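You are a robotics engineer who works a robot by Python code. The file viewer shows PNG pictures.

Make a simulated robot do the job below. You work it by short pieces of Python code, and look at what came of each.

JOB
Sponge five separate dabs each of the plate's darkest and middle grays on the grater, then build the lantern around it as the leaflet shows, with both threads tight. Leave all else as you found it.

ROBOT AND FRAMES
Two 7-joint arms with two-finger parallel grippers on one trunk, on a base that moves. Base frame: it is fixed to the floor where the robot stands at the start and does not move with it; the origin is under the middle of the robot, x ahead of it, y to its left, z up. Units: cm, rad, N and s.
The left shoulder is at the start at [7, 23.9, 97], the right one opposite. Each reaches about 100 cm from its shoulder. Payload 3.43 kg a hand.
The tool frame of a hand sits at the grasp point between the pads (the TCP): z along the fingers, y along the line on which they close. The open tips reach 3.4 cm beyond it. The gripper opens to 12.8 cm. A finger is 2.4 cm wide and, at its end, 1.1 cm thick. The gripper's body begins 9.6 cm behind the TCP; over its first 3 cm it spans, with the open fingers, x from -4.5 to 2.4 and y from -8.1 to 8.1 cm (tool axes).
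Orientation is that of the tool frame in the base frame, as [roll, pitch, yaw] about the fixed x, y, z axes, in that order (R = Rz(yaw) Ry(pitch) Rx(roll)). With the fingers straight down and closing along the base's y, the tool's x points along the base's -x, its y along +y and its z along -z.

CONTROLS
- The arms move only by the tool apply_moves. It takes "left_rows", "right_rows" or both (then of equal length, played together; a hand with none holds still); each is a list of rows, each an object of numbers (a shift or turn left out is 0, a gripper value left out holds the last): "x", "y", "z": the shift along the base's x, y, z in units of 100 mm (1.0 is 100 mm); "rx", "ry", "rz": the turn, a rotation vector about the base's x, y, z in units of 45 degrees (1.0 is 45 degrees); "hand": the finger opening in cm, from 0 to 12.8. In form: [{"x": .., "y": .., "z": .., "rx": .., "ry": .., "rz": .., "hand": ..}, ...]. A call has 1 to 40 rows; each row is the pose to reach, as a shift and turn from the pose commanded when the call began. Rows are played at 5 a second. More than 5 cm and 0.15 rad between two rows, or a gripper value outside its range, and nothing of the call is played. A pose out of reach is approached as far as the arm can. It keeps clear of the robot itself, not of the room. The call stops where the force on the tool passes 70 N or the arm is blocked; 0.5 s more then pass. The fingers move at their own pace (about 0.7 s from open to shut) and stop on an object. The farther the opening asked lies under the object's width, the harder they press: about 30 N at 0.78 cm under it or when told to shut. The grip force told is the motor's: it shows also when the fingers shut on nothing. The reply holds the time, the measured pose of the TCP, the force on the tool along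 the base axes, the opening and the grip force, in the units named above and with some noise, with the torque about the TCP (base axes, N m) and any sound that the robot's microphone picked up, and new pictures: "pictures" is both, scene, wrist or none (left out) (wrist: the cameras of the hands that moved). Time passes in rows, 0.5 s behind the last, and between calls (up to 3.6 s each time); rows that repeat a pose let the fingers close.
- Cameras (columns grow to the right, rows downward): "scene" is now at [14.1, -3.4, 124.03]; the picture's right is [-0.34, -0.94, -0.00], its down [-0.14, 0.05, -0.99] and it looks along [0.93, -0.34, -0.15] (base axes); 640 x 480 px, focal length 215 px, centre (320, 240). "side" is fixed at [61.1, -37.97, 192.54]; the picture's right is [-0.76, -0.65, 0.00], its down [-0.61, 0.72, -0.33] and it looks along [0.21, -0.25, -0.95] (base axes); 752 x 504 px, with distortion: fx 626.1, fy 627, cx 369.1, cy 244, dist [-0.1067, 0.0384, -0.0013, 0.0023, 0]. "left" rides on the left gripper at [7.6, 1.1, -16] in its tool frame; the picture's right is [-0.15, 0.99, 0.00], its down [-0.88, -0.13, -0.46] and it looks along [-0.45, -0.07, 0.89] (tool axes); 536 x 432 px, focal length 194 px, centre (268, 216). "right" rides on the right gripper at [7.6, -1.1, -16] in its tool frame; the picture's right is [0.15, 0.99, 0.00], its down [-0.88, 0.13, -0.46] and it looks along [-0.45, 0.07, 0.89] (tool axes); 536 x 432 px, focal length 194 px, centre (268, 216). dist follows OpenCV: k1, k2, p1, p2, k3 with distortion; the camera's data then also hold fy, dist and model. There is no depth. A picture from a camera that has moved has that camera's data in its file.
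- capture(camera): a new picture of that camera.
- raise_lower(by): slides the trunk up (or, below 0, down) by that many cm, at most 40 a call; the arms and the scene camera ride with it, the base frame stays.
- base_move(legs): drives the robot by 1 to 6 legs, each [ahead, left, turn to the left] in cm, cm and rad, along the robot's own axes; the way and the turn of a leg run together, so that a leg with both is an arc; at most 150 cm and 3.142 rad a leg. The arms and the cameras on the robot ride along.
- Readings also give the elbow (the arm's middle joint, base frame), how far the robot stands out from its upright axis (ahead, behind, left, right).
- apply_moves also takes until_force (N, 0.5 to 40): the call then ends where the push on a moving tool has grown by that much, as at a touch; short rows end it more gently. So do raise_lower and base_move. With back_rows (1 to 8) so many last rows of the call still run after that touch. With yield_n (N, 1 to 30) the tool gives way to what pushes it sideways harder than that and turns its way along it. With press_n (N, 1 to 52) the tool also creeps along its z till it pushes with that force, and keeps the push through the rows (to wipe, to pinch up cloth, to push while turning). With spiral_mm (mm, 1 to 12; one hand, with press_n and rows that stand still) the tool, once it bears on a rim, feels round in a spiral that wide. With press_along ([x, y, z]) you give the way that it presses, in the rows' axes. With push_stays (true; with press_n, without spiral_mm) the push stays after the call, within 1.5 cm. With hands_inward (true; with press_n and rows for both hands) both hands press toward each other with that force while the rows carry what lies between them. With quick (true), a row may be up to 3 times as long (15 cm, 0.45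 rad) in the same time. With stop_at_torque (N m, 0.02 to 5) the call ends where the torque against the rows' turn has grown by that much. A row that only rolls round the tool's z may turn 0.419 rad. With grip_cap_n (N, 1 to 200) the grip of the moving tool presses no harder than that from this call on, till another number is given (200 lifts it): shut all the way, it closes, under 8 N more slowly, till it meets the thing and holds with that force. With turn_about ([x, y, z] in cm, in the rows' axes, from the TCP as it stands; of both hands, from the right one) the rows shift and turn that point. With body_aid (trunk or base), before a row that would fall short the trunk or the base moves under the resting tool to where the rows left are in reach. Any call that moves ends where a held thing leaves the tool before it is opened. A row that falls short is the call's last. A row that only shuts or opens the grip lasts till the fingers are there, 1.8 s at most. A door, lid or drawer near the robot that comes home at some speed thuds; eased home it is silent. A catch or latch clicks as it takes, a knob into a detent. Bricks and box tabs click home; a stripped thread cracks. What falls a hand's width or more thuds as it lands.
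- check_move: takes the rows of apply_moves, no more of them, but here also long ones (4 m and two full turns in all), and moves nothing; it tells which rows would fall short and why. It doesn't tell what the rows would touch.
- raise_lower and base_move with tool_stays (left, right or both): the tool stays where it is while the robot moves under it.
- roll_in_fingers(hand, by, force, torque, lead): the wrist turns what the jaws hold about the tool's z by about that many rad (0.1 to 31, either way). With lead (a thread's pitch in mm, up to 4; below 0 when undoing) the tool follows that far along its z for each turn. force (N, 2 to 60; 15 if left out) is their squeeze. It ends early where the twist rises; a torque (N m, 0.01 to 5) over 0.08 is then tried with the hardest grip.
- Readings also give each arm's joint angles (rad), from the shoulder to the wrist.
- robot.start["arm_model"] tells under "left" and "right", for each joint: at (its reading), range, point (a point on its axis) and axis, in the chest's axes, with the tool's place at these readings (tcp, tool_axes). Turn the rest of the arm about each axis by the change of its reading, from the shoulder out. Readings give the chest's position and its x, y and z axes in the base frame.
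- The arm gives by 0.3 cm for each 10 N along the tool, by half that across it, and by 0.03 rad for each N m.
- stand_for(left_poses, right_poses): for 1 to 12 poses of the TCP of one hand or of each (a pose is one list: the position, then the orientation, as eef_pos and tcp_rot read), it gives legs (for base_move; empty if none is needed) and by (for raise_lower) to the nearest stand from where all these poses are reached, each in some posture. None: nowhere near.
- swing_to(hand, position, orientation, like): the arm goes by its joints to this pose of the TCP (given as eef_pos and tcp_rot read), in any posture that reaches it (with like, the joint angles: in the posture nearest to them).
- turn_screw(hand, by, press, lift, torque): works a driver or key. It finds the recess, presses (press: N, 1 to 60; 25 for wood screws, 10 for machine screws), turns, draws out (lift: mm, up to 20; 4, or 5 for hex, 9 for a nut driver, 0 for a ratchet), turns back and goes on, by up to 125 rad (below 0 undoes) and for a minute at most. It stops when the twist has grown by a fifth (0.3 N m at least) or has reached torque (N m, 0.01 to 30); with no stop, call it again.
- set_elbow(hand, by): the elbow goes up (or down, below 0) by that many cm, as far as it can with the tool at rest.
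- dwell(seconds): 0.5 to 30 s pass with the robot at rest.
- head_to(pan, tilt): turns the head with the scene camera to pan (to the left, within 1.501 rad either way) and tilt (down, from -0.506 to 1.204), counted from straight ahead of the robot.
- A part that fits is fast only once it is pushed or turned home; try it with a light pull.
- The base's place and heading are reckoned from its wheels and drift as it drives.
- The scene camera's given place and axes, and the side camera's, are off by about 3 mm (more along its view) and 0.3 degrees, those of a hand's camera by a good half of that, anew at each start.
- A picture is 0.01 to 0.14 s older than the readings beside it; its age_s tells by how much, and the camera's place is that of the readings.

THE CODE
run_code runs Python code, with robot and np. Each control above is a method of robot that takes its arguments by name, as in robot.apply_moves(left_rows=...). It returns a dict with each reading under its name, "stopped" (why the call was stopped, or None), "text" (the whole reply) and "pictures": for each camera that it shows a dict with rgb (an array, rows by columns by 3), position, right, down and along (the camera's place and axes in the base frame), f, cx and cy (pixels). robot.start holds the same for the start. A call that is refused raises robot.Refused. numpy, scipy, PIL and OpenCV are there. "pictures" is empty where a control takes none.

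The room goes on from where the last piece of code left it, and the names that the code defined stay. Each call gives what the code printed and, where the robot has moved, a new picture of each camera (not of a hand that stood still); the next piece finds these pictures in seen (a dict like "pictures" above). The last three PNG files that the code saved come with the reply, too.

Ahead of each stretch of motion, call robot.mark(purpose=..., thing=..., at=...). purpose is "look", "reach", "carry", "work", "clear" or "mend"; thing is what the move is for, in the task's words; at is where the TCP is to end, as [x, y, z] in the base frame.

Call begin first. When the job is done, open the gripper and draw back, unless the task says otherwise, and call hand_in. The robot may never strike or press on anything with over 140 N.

Request:
begin()

```text
The code runs in /workdir/runs/start0.
clock: 0.0
left_eef_pos: [52.26, -3.06, 103.5]
left_tcp_rot: [3.14, -0.001, 3.139]
left_wrist_force: [-0.4, 0.1, 1.0]
left_moment: [0.03, 0.02, 0.0]
left_width: 12.82
left_grip_force: 0.1
left_joint angles: [1.901, 0.138, -1.173, 1.515, -1.237, 2.011, -1.623]
left_elbow: [47.38, 27.1, 112.24]
right_eef_pos: [40.68, -44.31, 102.44]
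right_tcp_rot: [3.138, -0.001, -3.141]
right_wrist_force: [-0.1, -0.2, -0.6]
right_moment: [0.02, -0.02, 0.03]
right_width: 12.79
right_grip_force: 0.2
right_joint angles: [0.038, 2.243, 0.264, 1.955, 2.3, -1.559, 0.459]
right_elbow: [9.16, -56.93, 124.47]
trunk travel left (down, up): [-45.0, 49.0]
robot x, y, heading: [0.11, -0.13, -0.002]
stands out: [57.8, 29.9, 34.2, 65.9]
chest position: [0.27, -0.1, 96.98]
chest axes: [[1.0, 0.0, -0.0032], [0.0, 1.0, 0.0017], [0.0032, -0.0017, 1.0]]
head pan, tilt: [-0.351, 0.143]
at 0 s; pictures: scene, right, left, side
```

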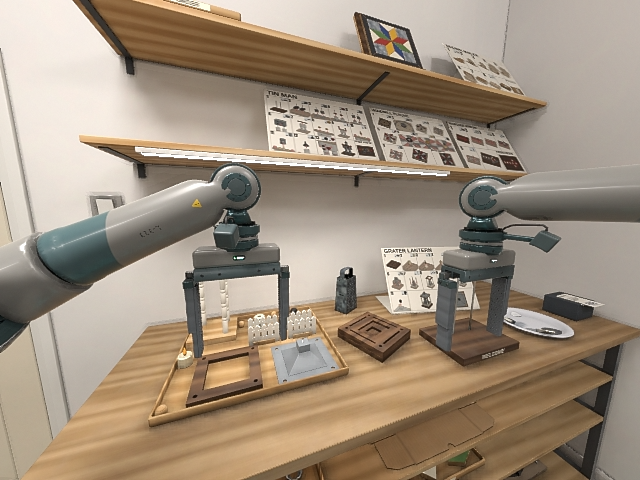

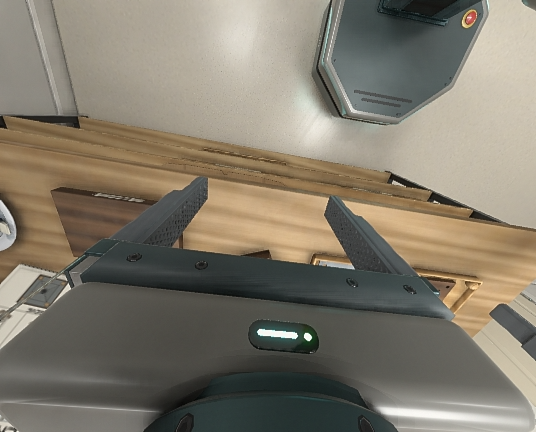

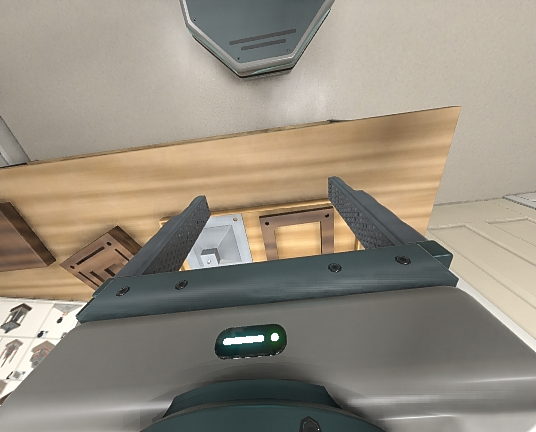

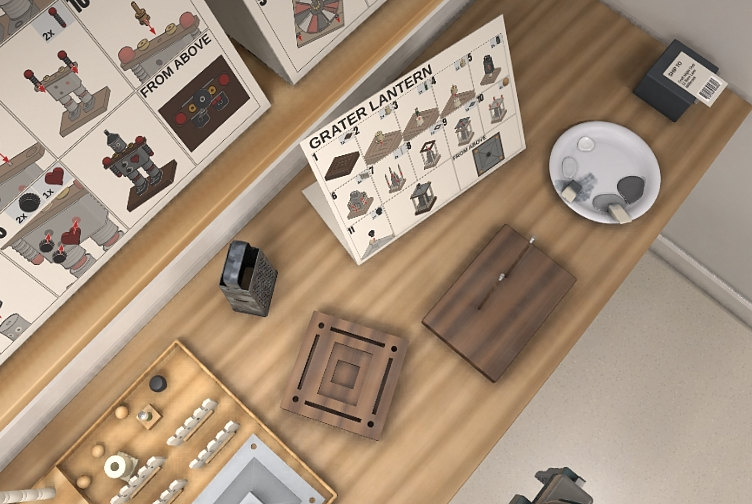

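```python
import numpy as np, cv2, os
from PIL import Image
print(robot.start.keys())
P=robot.start['pictures']
for k,v in P.items():
    print(k,{a:(b if a!='rgb' else b.shape) for a,b in v.items()})
print(robot.start['arm_model'])
def crop(img,box,s,name):
    x0,y0,x1,y1=box
    im=Image.fromarray(np.asarray(img).astype(np.uint8)).crop(box).resize((int((x1-x0)*s),int((y1-y0)*s)),Image.LANCZOS)
    im.save(name)
crop(P['side']['rgb'],(290,0,540,270),5,'a.png')
crop(P['scene']['rgb'],(140,230,400,440),5,'b.png')
crop(P['scene']['rgb'],(360,230,620,400),5,'c.png')
print(os.getcwd())
```

```text
dict_keys(['stopped', 'text', 'clock', 'left_eef_pos', 'left_tcp_rot', 'left_wrist_force', 'left_moment', 'left_width', 'left_grip_force', 'left_joint angles', 'left_elbow', 'right_eef_pos', 'right_tcp_rot', 'right_wrist_force', 'right_moment', 'right_width', 'right_grip_force', 'right_joint angles', 'right_elbow', 'trunk travel left (down, up)', 'robot x, y, heading', 'stands out', 'chest position', 'chest axes', 'head pan, tilt', 'pictures', 'arm_model'])
scene {'position': array([ 14.1 ,  -3.4 , 124.03]), 'right': array([-3.432e-01, -9.393e-01, -5.000e-04]), 'down': array([-0.1365,  0.0504, -0.9894]), 'along': array([ 0.9293, -0.3395, -0.1455]), 'f': 214.8, 'cx': 320.0, 'cy': 240.0, 'age_s': 0.041, 'rgb': (480, 640, 3)}
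right {'position': array([ 33.21, -45.56, 118.41]), 'right': array([-0.1456,  0.9893,  0.0016]), 'down': array([0.8803, 0.1289, 0.4566]), 'along': array([ 0.4516,  0.0679, -0.8896]), 'f': 193.9, 'cx': 268.0, 'cy': 216.0, 'age_s': 0.054, 'rgb': (432, 536, 3)}
left {'position': array([ 44.67,  -2.18, 119.7 ]), 'right': array([0.1457, 0.9893, 0.0017]), 'down': array([ 0.8807, -0.1305,  0.4553]), 'along': array([ 0.4507, -0.065 , -0.8903]), 'f': 193.9, 'cx': 268.0, 'cy': 216.0, 'age_s': 0.023, 'rgb': (432, 536, 3)}
side {'position': array([ 61.1 , -37.97, 192.54]), 'right': array([-0.7614, -0.6483,  0.    ]), 'down': array([-0.6128,  0.7197, -0.3264]), 'along': array([ 0.2116, -0.2485, -0.9452]), 'f': 626.1, 'cx': 369.1, 'cy': 244.0, 'fy': 627.0, 'dist': array([-0.1067,  0.0384, -0.0013,  0.0023,  0.    ]), 'model': 'radial', 'age_s': 0.023, 'rgb': (504, 752, 3)}
{'left': {'at': [1.90136, 0.13788, -1.17216, 1.51425, -1.23761, 2.00975, -1.62351], 'range': [[-1.15192, 2.96706], [-0.40143, 2.56563], [-2.56563, 2.56563], [0.03491, 2.51327], [-2.86234, 2.86234], [-2.00713, 2.00713], [-3.00197, 3.00197]], 'point': [[6.69, 16.49, 0.03], [6.69, 24.11, 0.02], [18.72, 25.88, 4.18], [46.75, 27.04, 15.25], [50.29, 17.94, 20.83], [51.33, -2.73, 30.61], [51.36, -2.74, 25.11]], 'axis': [[0.0, -1.0, 0.0017], [-0.3276, 0.0016, 0.9448], [-0.9358, -0.138, -0.3243], [0.3524, -0.3858, -0.8526], [-0.0454, 0.9029, -0.4274], [0.9986, 0.0527, 0.0052], [-0.0054, 0.0024, 1.0]], 'slides': [False, False, False, False, False, False, False], 'tcp': [51.46, -2.79, 7.01], 'tool_axes': [[-1.0, -0.0001, -0.0054], [-0.0001, 1.0, -0.0024], [0.0054, -0.0024, -1.0]]}, 'right': {'at': [0.03857, 2.2431, 0.26285, 1.95407, 2.29965, -1.55893, 0.4592], 'range': [[-1.15192, 2.96706], [-0.40143, 2.56563], [-2.56563, 2.56563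], [0.03491, 2.51327], [-2.86234, 2.86234], [-2.00713, 2.00713], [-3.00197, 3.00197]], 'point': [[6.69, -16.16, 0.08], [6.69, -23.78, 0.1], [6.35, -33.82, 8.11], [8.69, -56.72, 27.61], [19.44, -54.12, 29.71], [39.96, -43.99, 29.54], [39.99, -44.0, 24.04]], 'axis': [[0.0, -1.0, 0.0017], [-0.9991, -0.0001, -0.0419], [-0.0261, -0.7813, 0.6236], [-0.2912, 0.6027, 0.7429], [0.8967, 0.4427, -0.0076], [0.4427, -0.8967, 0.0046], [0.0058, -0.0022, -1.0]], 'slides': [False, False, False, False, False, False, False], 'tcp': [40.1, -44.04, 5.94], 'tool_axes': [[-1.0, 0.0006, -0.0058], [0.0006, 1.0, -0.0022], [0.0058, -0.0022, -1.0]]}}
/workdir/runs/start0
at 0 s; pictures: a.png, b.png, c.png
```

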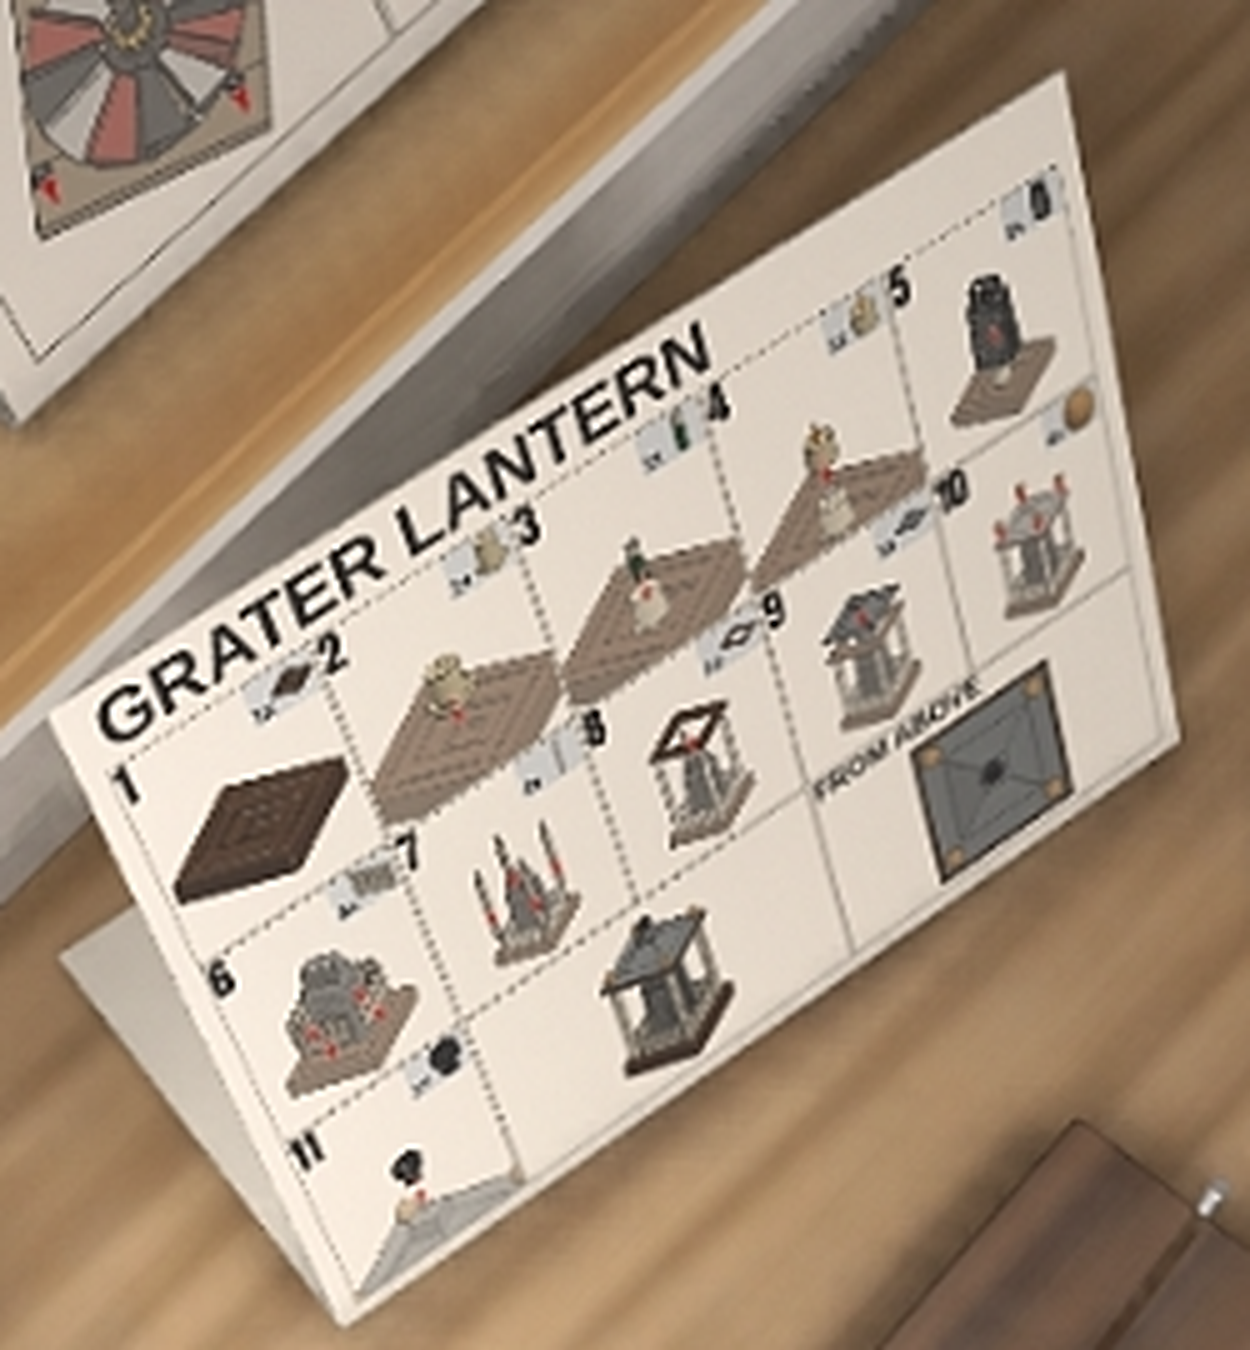

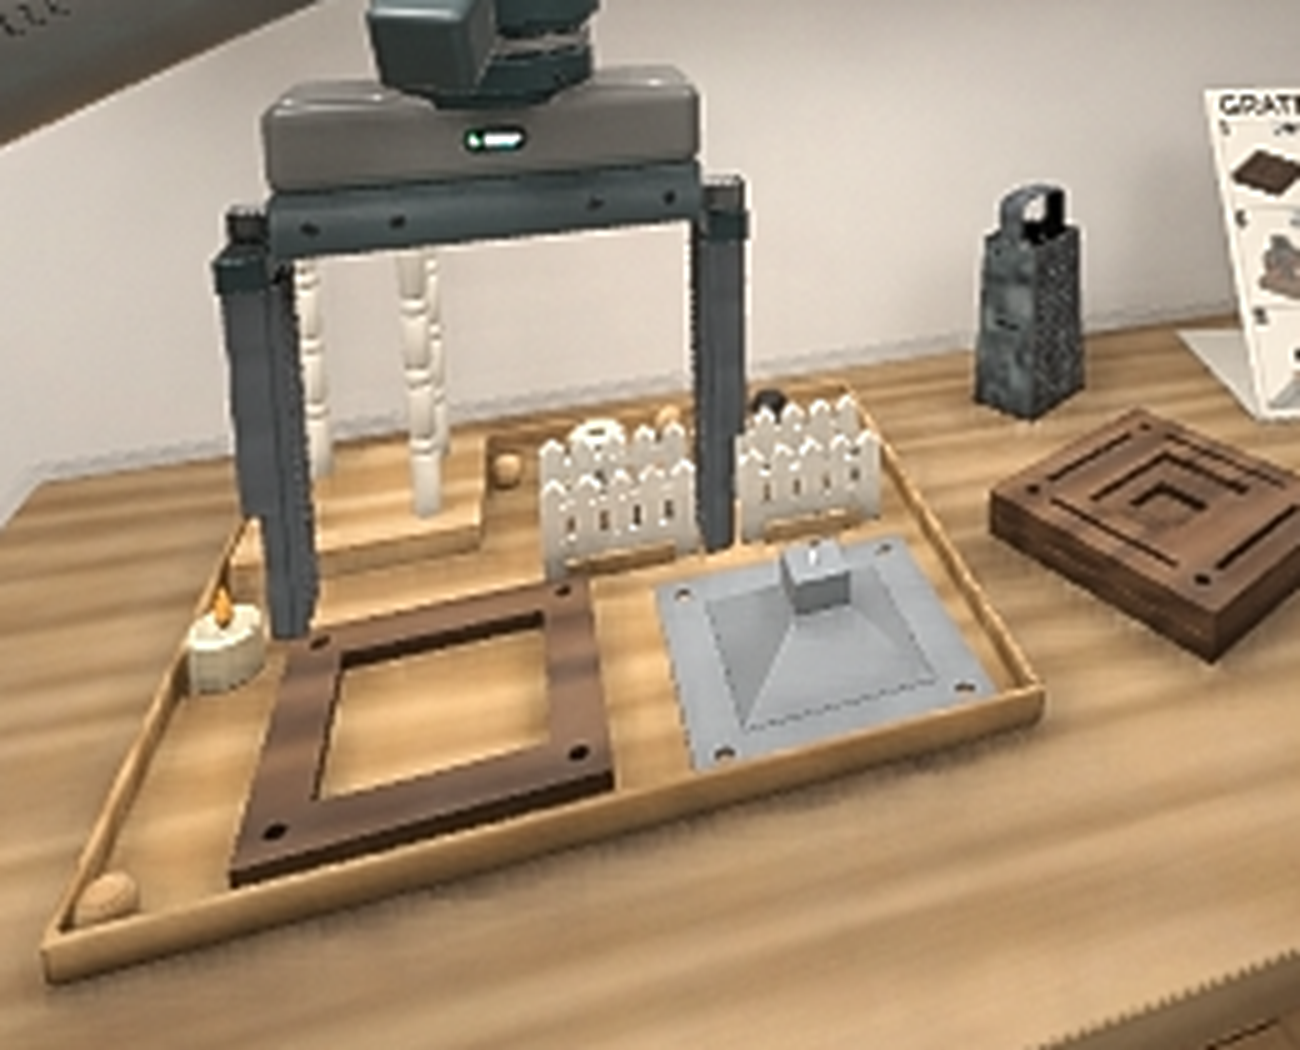

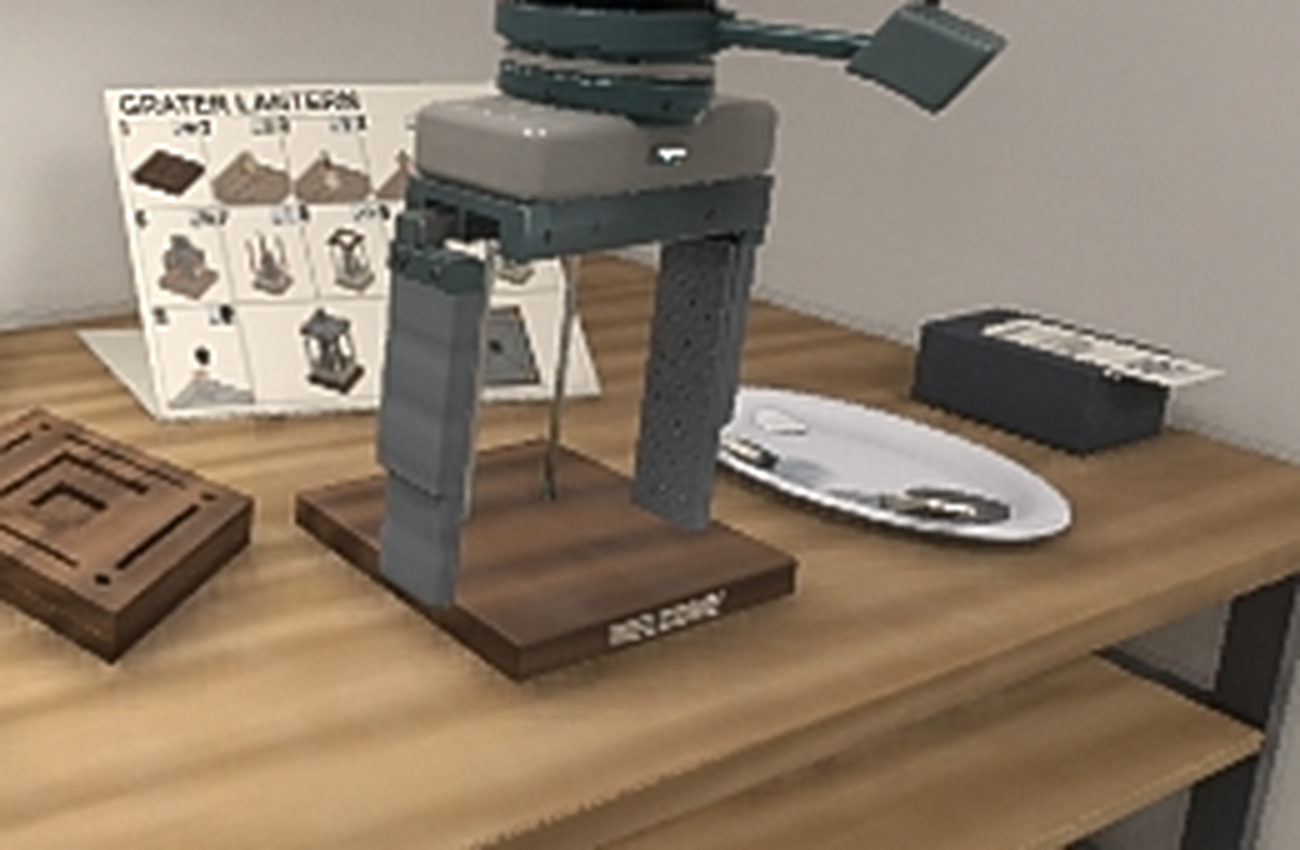

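```python
import time
def cap(cam,n=1):
    ims=[]
    for i in range(n):
        r=robot.capture(camera=cam)
        p=r['pictures'][cam]; ims.append(p['rgb'].astype(np.float32))
    p=dict(p); p['rgb']=np.clip(np.mean(ims,0),0,255).astype(np.uint8); p['ims']=ims
    return p,r
t=time.time()
S0,r=cap('side',6); print(time.time()-t, r['text'])
C0,r=cap('scene',6); print(r['clock'])
crop(S0['rgb'],(0,330,360,504),4,'a.png')
crop(S0['rgb'],(535,105,675,240),8,'b.png')
crop(S0['rgb'],(200,220,430,450),5,'c.png')
```

```text
5.911917209625244 taken
Traceback (most recent call last):
  File "code2", line 12, in <module>
    C0,r=cap('scene',6); print(r['clock'])
                               ~^^^^^^^^^
KeyError: 'clock'
at 0 s; pictures: none, as the robot has not moved
```

```python
crop(S0['rgb'],(0,330,360,504),4,'a.png')
crop(S0['rgb'],(535,105,675,240),8,'b.png')
crop(S0['rgb'],(200,220,430,450),5,'c.png')
print(r.keys(), np.std(np.array(S0['ims']),0).mean(), np.std(np.array(C0['ims']),0).mean())
```

```text
dict_keys(['stopped', 'text', 'taken', 'pictures']) 0.6872709 0.6918266
at 0 s; pictures: a.png, b.png, c.png
```

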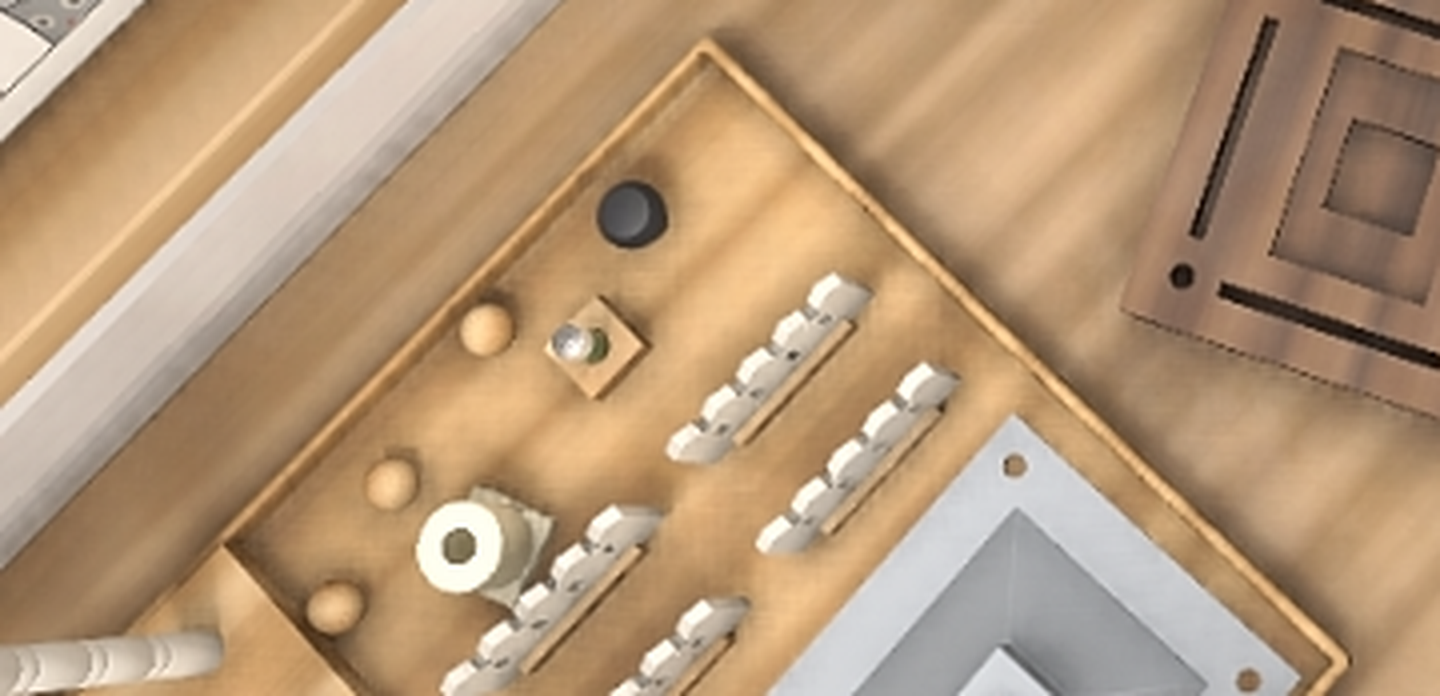

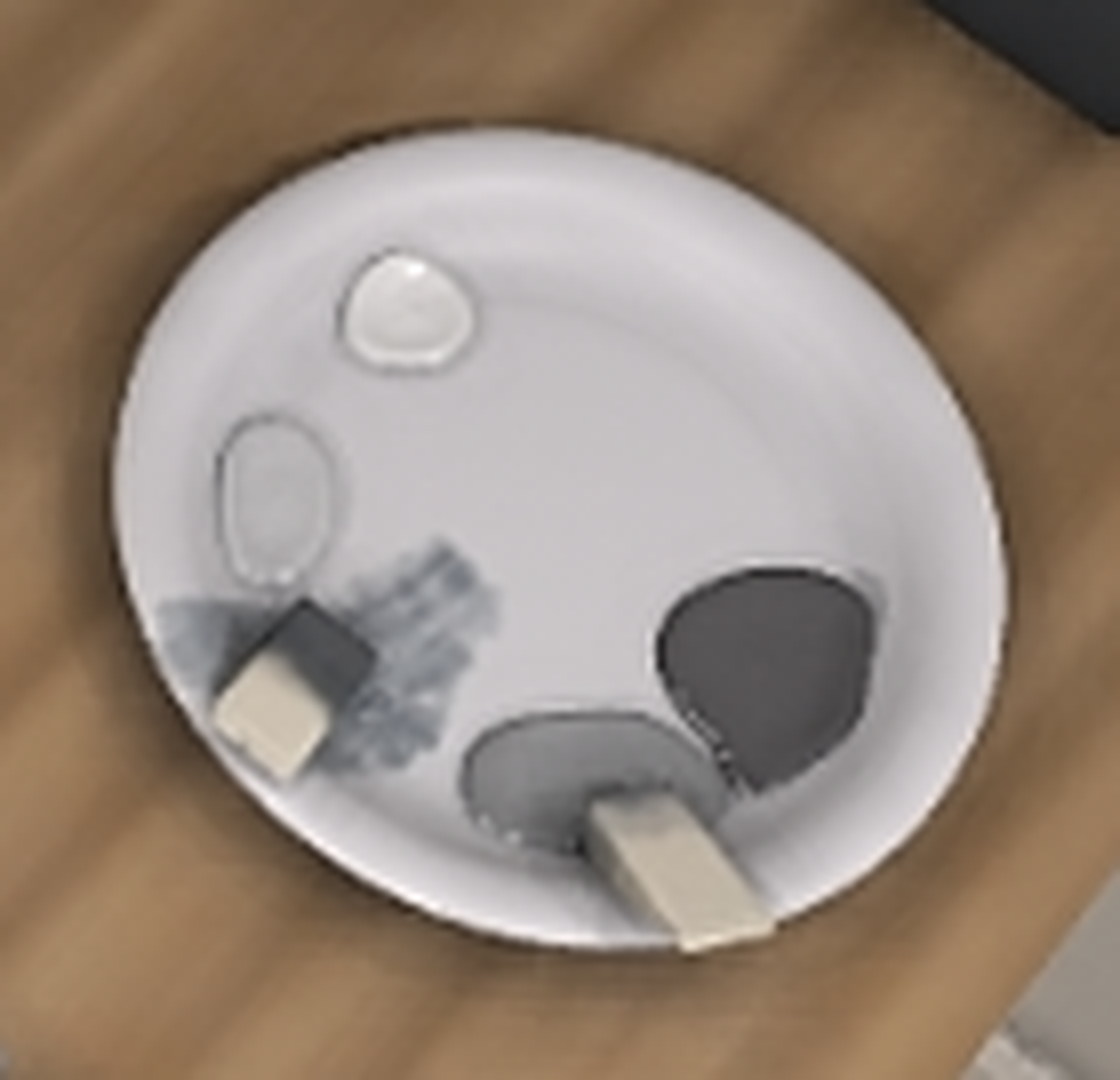

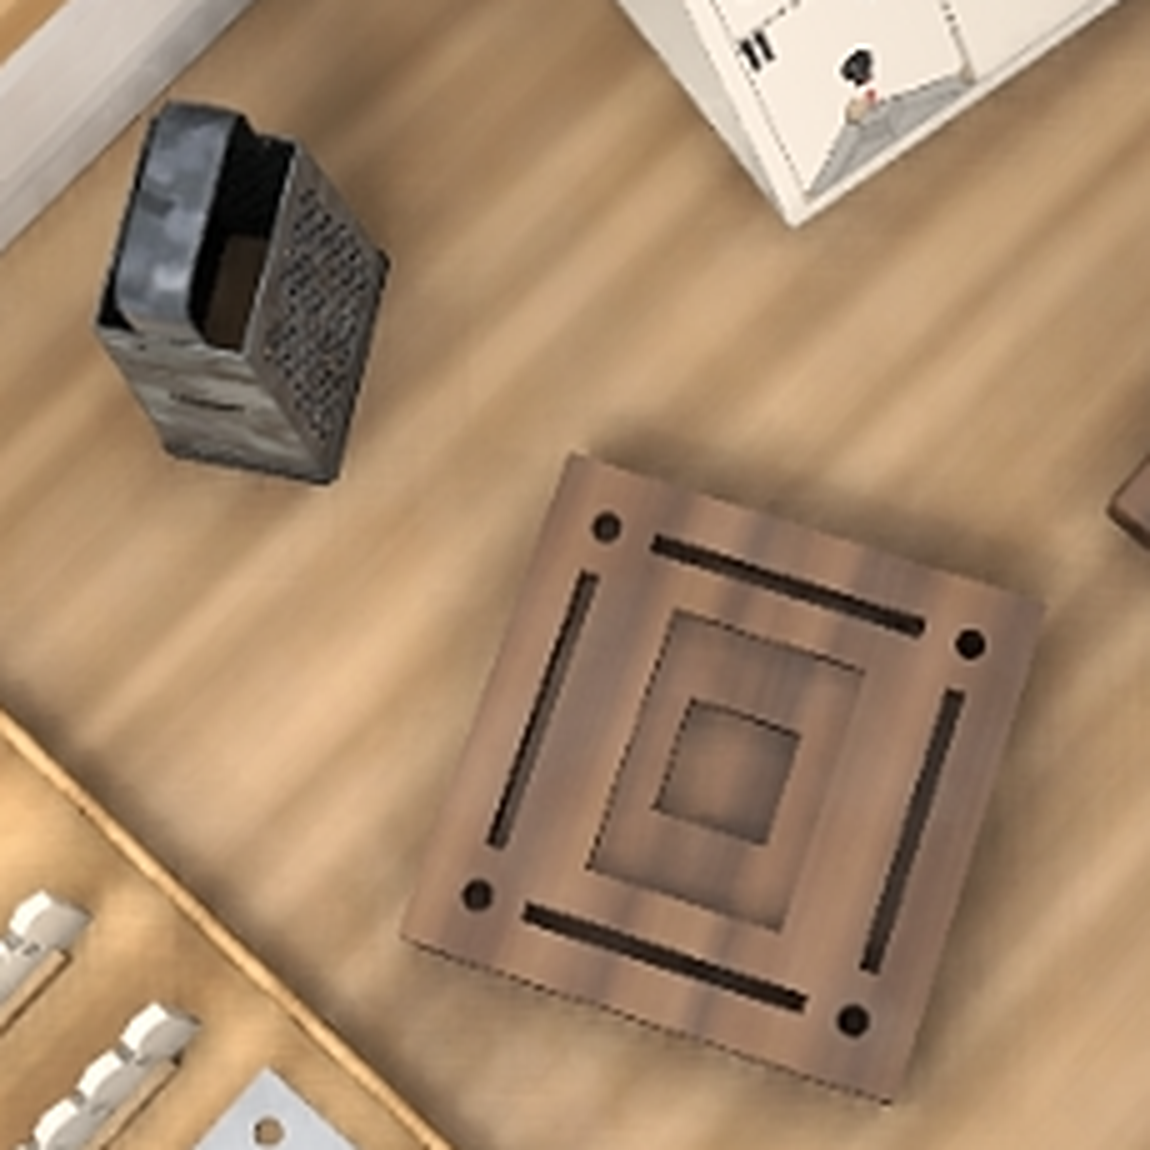

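```python
from scipy.spatial.transform import Rotation as Rot
from scipy.optimize import least_squares
np.set_printoptions(precision=3,suppress=True,linewidth=160)
def camR(p):
    R=np.array([p['right'],p['down'],p['along']],float)
    U,_,Vt=np.linalg.svd(R); return U@Vt
def KD(p):
    K=np.array([[p['f'],0,p['cx']],[0,p.get('fy',p['f']),p['cy']],[0,0,1.]])
    D=np.array(p.get('dist',np.zeros(5)),float); return K,D
def proj(p,X):
    X=np.asarray(X,float); sh=X.shape; X=X.reshape(-1,3)
    Xc=(X-p['position'])@camR(p).T
    K,D=KD(p); x=Xc[:,0]/Xc[:,2]; y=Xc[:,1]/Xc[:,2]
    r2=x*x+y*y; rad=1+D[0]*r2+D[1]*r2**2+D[4]*r2**3
    xd=x*rad+2*D[2]*x*y+D[3]*(r2+2*x*x); yd=y*rad+D[2]*(r2+2*y*y)+2*D[3]*x*y
    return np.stack([K[0,0]*xd+K[0,2],K[1,1]*yd+K[1,2]],1).reshape(sh[:-1]+(2,))
def ray(p,uv):
    K,D=KD(p)
    n=cv2.undistortPointsIter(np.array(uv,float).reshape(1,1,2),K,D,None,None,(3,50,1e-9)).ravel()
    d=camR(p).T@np.array([n[0],n[1],1.]); return np.array(p['position'],float),d/np.linalg.norm(d)
def onz(p,uv,z):
    o,d=ray(p,uv); return o+d*(z-o[2])/d[2]
def tri(*obs):
    A=np.zeros((3,3));b=np.zeros(3);rs=[]
    for p,uv in obs:
        o,d=ray(p,uv);M=np.eye(3)-np.outer(d,d);A+=M;b+=M@o;rs.append((o,d))
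    X=np.linalg.solve(A,b)
    return X,[round(float(np.linalg.norm(np.cross(X-o,d))),2) for o,d in rs]
def U(box,s,x,y):  # crop pixel -> source pixel (index coordinates, pixel centre at integer)
    return (box[0]+(x+0.5)/s-0.5, box[1]+(y+0.5)/s-0.5)
bS=(200,220,430,450); bB=(140,230,400,440); bC=(360,230,620,400)
pairs={'hole_far':((606,527),(1145,428),bB),'hole_left':((477,895),(1034,489),bB),'hole_near':((853,1021),(1202,579),bB),'hole_right':((970,644),(207,497),bC)}
for k,(a,b,bx) in pairs.items():
    print(k,tri((S0,U(bS,5,*a)),(C0,U(bx,5,*b))))
print('roof hole',tri((S0,U((0,330),4,1014,465)),(C0,U(bB,5,884,548))))
print('roof hole2',tri((S0,U((0,330),4,1248,680)),(C0,U(bB,5,965,687))))
print('grater foot near',tri((S0,U(bS,5,333,484)),(C0,U(bB,5,1033,420))))
print('grater foot left',tri((S0,U(bS,5,168,456)),(C0,U(bB,5,976,402))))
print('grater foot right',tri((S0,U(bS,5,390,260)),(C0,U(bB,5,1085,388))))
print('grater top near',tri((S0,U(bS,5,246,353)),(C0,U(bB,5,1036,246))))
print('grater top left',tri((S0,U(bS,5,97,326)),(C0,U(bB,5,985,236))))
print('grater top right',tri((S0,U(bS,5,297,142)),(C0,U(bB,5,1080,226))))
bA=(290,0)
L=[tri((S0,U(bA,5,48,714)),(C0,U(bC,5,105,90))),tri((S0,U(bA,5,345,1328)),(C0,U(bC,5,160,420))),tri((S0,U(bA,5,1181,741)),(C0,U(bC,5,603,394)))]
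print(L)
src=np.float32([U(bA,5,48,714),U(bA,5,1063,70),U(bA,5,1181,741),U(bA,5,345,1328)])
H=cv2.getPerspectiveTransform(src,np.float32([[0,0],[1680,0],[1680,1190],[0,1190]]))
Image.fromarray(cv2.warpPerspective(S0['rgb'],H,(1680,1190),flags=cv2.INTER_LANCZOS4)).save('a.png')
```

```text
hole_far (array([ 82.716, -49.441,  81.905]), [0.36, 0.36])
hole_left (array([ 77.402, -36.82 ,  82.177]), [0.31, 0.31])
hole_near (array([ 64.815, -42.044,  82.096]), [0.36, 0.36])
hole_right (array([ 70.13 , -54.652,  81.983]), [0.4, 0.4])
roof hole (array([ 77.859, -25.834,  79.786]), [0.45, 0.45])
roof hole2 (array([ 64.243, -25.917,  79.605]), [0.4, 0.4])
grater foot near (array([ 92.06 , -44.322,  78.956]), [0.37, 0.37])
grater foot left (array([ 97.508, -41.191,  78.627]), [0.21, 0.21])
grater foot right (array([ 96.507, -52.043,  78.592]), [0.44, 0.44])
grater top near (array([ 93.046, -44.767,  94.234]), [0.33, 0.33])
grater top left (array([ 97.536, -42.137,  94.019]), [0.42, 0.42])
grater top right (array([ 96.789, -51.126,  94.204]), [0.32, 0.32])
[(array([100.102, -66.393, 105.222]), [0.3, 0.3]), (array([ 85.566, -63.024,  78.798]), [0.4, 0.4]), (array([  75.85 , -104.281,   78.756]), [0.27, 0.27])]
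at 0 s; pictures: a.png
```

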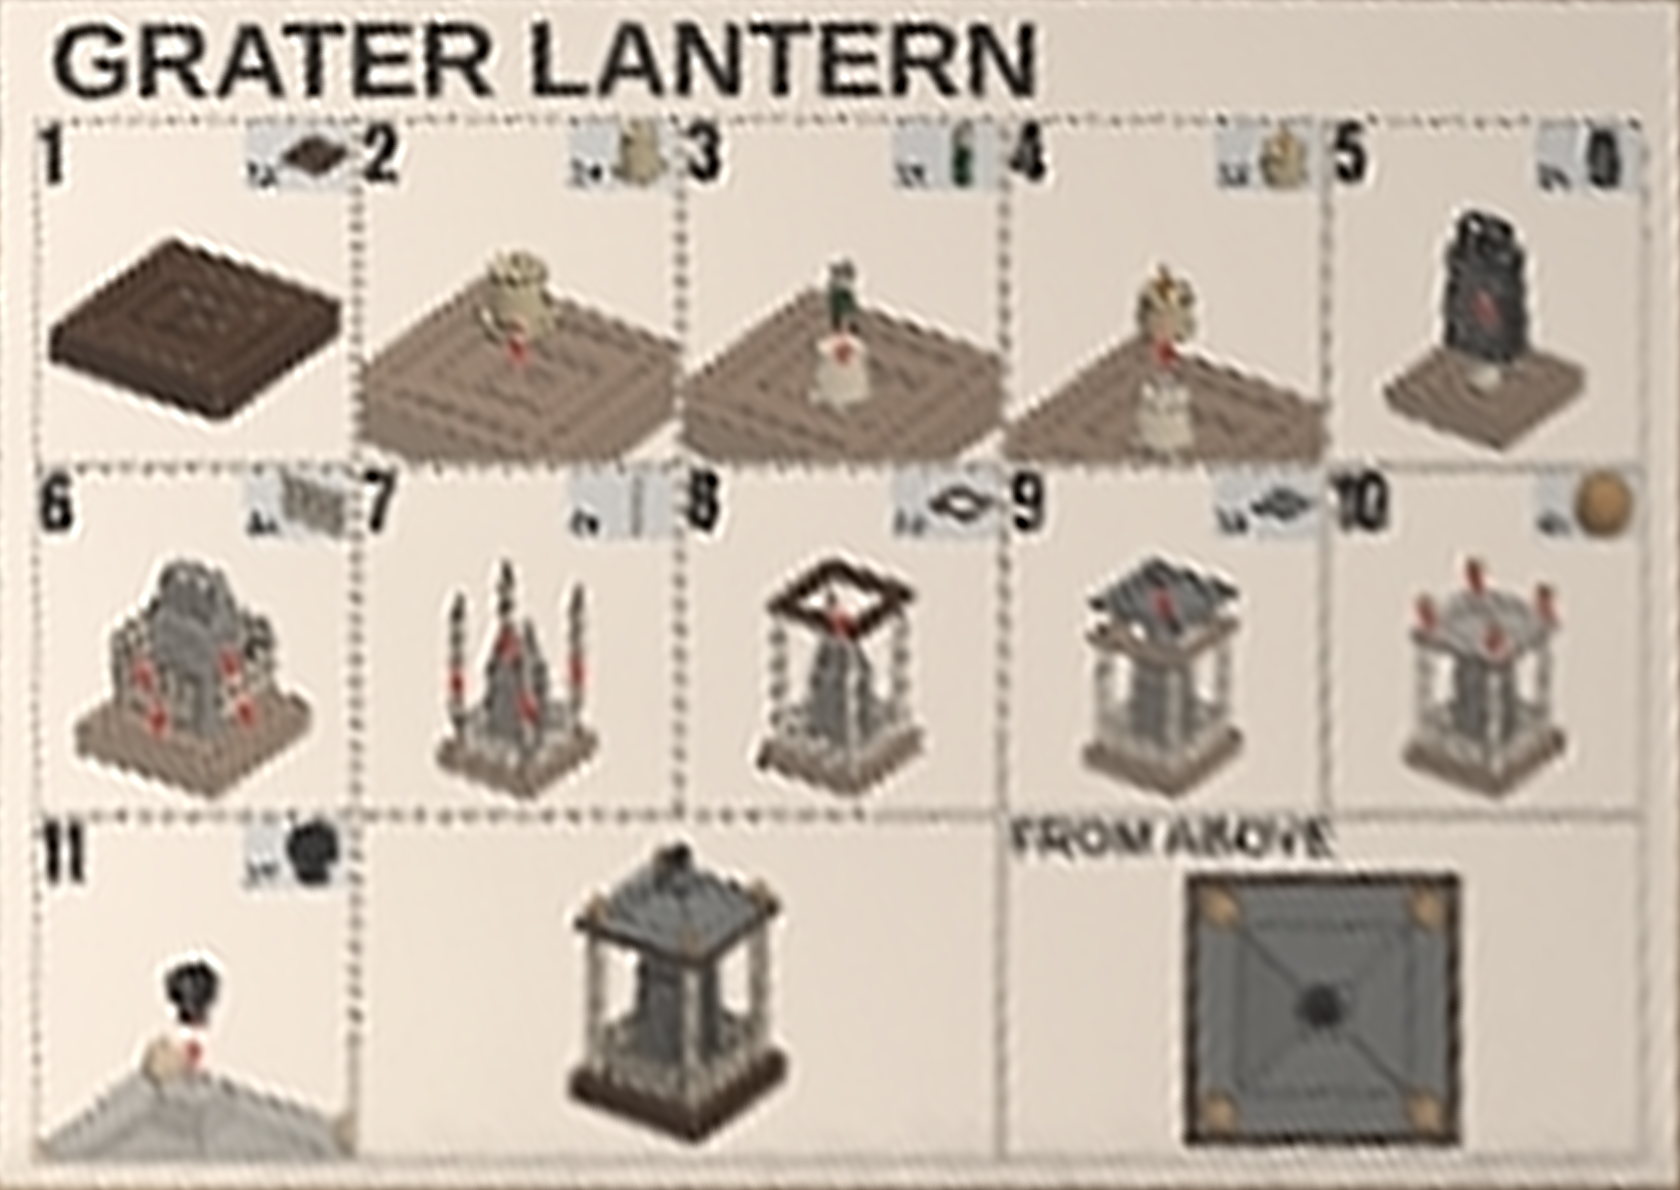

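```python
def ortho(p,z,xr,yr,s,name=None,grid=5,img=None):
    # picture up = +x, picture left = +y
    xs=np.arange(xr[1],xr[0],-1/s); ys=np.arange(yr[1],yr[0],-1/s)
    X,Y=np.meshgrid(xs,ys,indexing='ij')
    W=np.stack([X,Y,np.full_like(X,z)],-1)
    uv=proj(p,W).astype(np.float32)
    front=((W-p['position'])@np.array(p['along']))>0
    im=cv2.remap(p['rgb'] if img is None else img,uv[...,0],uv[...,1],cv2.INTER_CUBIC); im[~front]=0
    im=np.ascontiguousarray(im)
    if grid:
        for x in np.arange(np.ceil(xr[0]/grid)*grid,xr[1],grid):
            r=int(round((xr[1]-x)*s)); ov=im.copy(); cv2.line(ov,(0,r),(im.shape[1],r),(0,255,255),1); im=cv2.addWeighted(ov,.35,im,.65,0); cv2.putText(im,'%g'%x,(2,r-2),0,0.45,(0,255,0),1)
        for y in np.arange(np.ceil(yr[0]/grid)*grid,yr[1],grid):
            c=int(round((yr[1]-y)*s)); ov=im.copy(); cv2.line(ov,(c,0),(c,im.shape[0]),(0,255,255),1); im=cv2.addWeighted(ov,.35,im,.65,0); cv2.putText(im,'%g'%y,(c+2,12),0,0.45,(0,255,0),1)
    if name: Image.fromarray(im).save(name)
    return im
ortho(S0,78.7,(30,120),(-150,10),10,'a.png',10)
ortho(C0,78.7,(30,120),(-130,40),9,'b.png',10)
ortho(P['left'],78.7,(30,120),(-100,50),9,'c.png',10);
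```

```text
at 0 s; pictures: a.png, b.png, c.png
```

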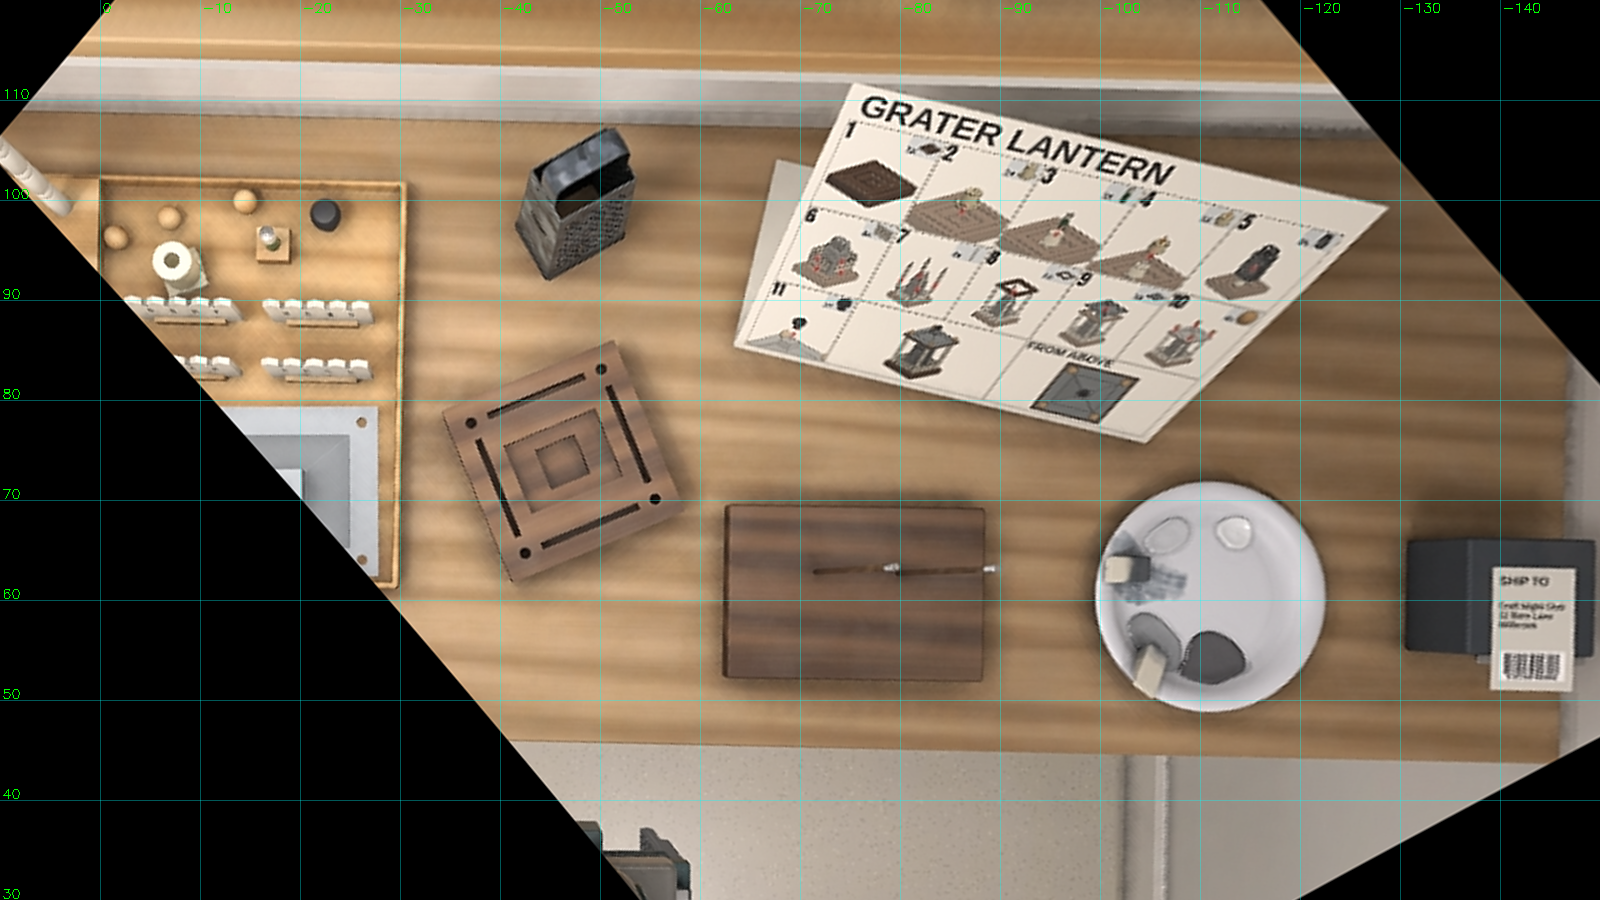

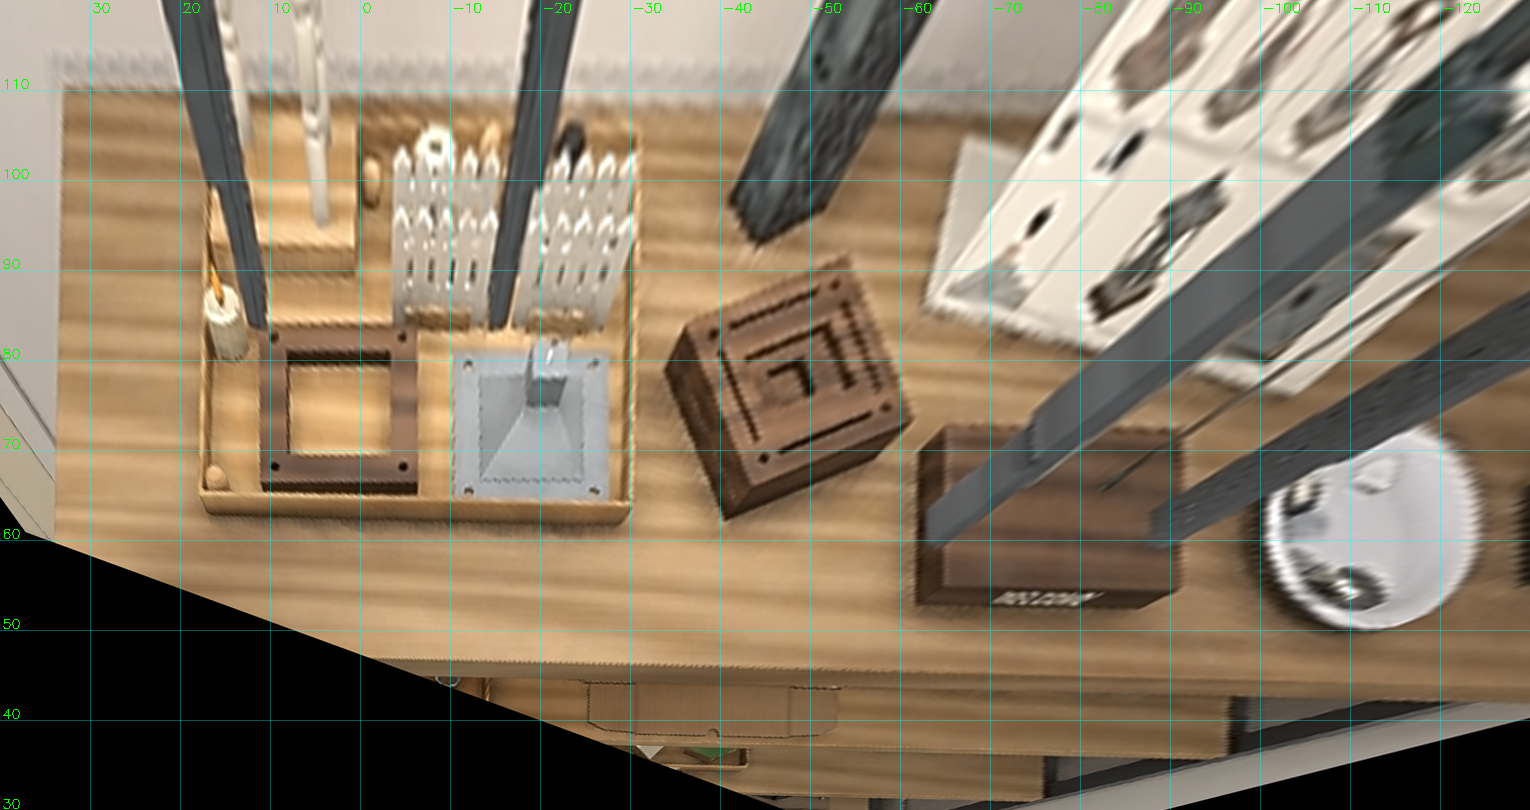

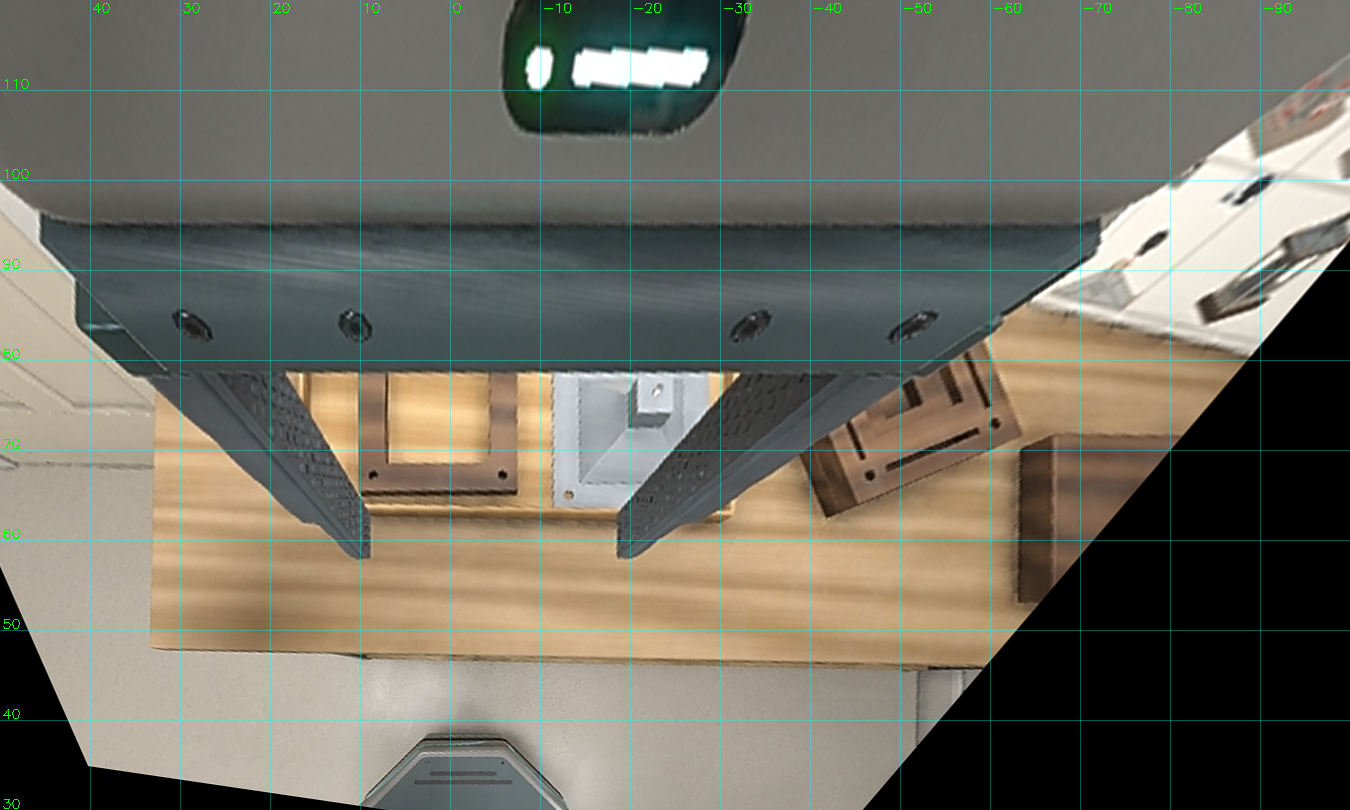

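```python
crop(C0['rgb'],(60,100,560,230),3,'a.png')
crop(S0['rgb'],(410,210,590,390),6,'b.png')
im=np.hstack([P['right']['rgb'][:200,280:536],P['left']['rgb'][:200,130:386]])
crop(im,(0,0,512,200),3,'c.png')
# shelf front edge: line in side and scene
print(P['side']['position'])
```

```text
[ 61.1  -37.97 192.54]
at 0 s; pictures: a.png, b.png, c.png
```

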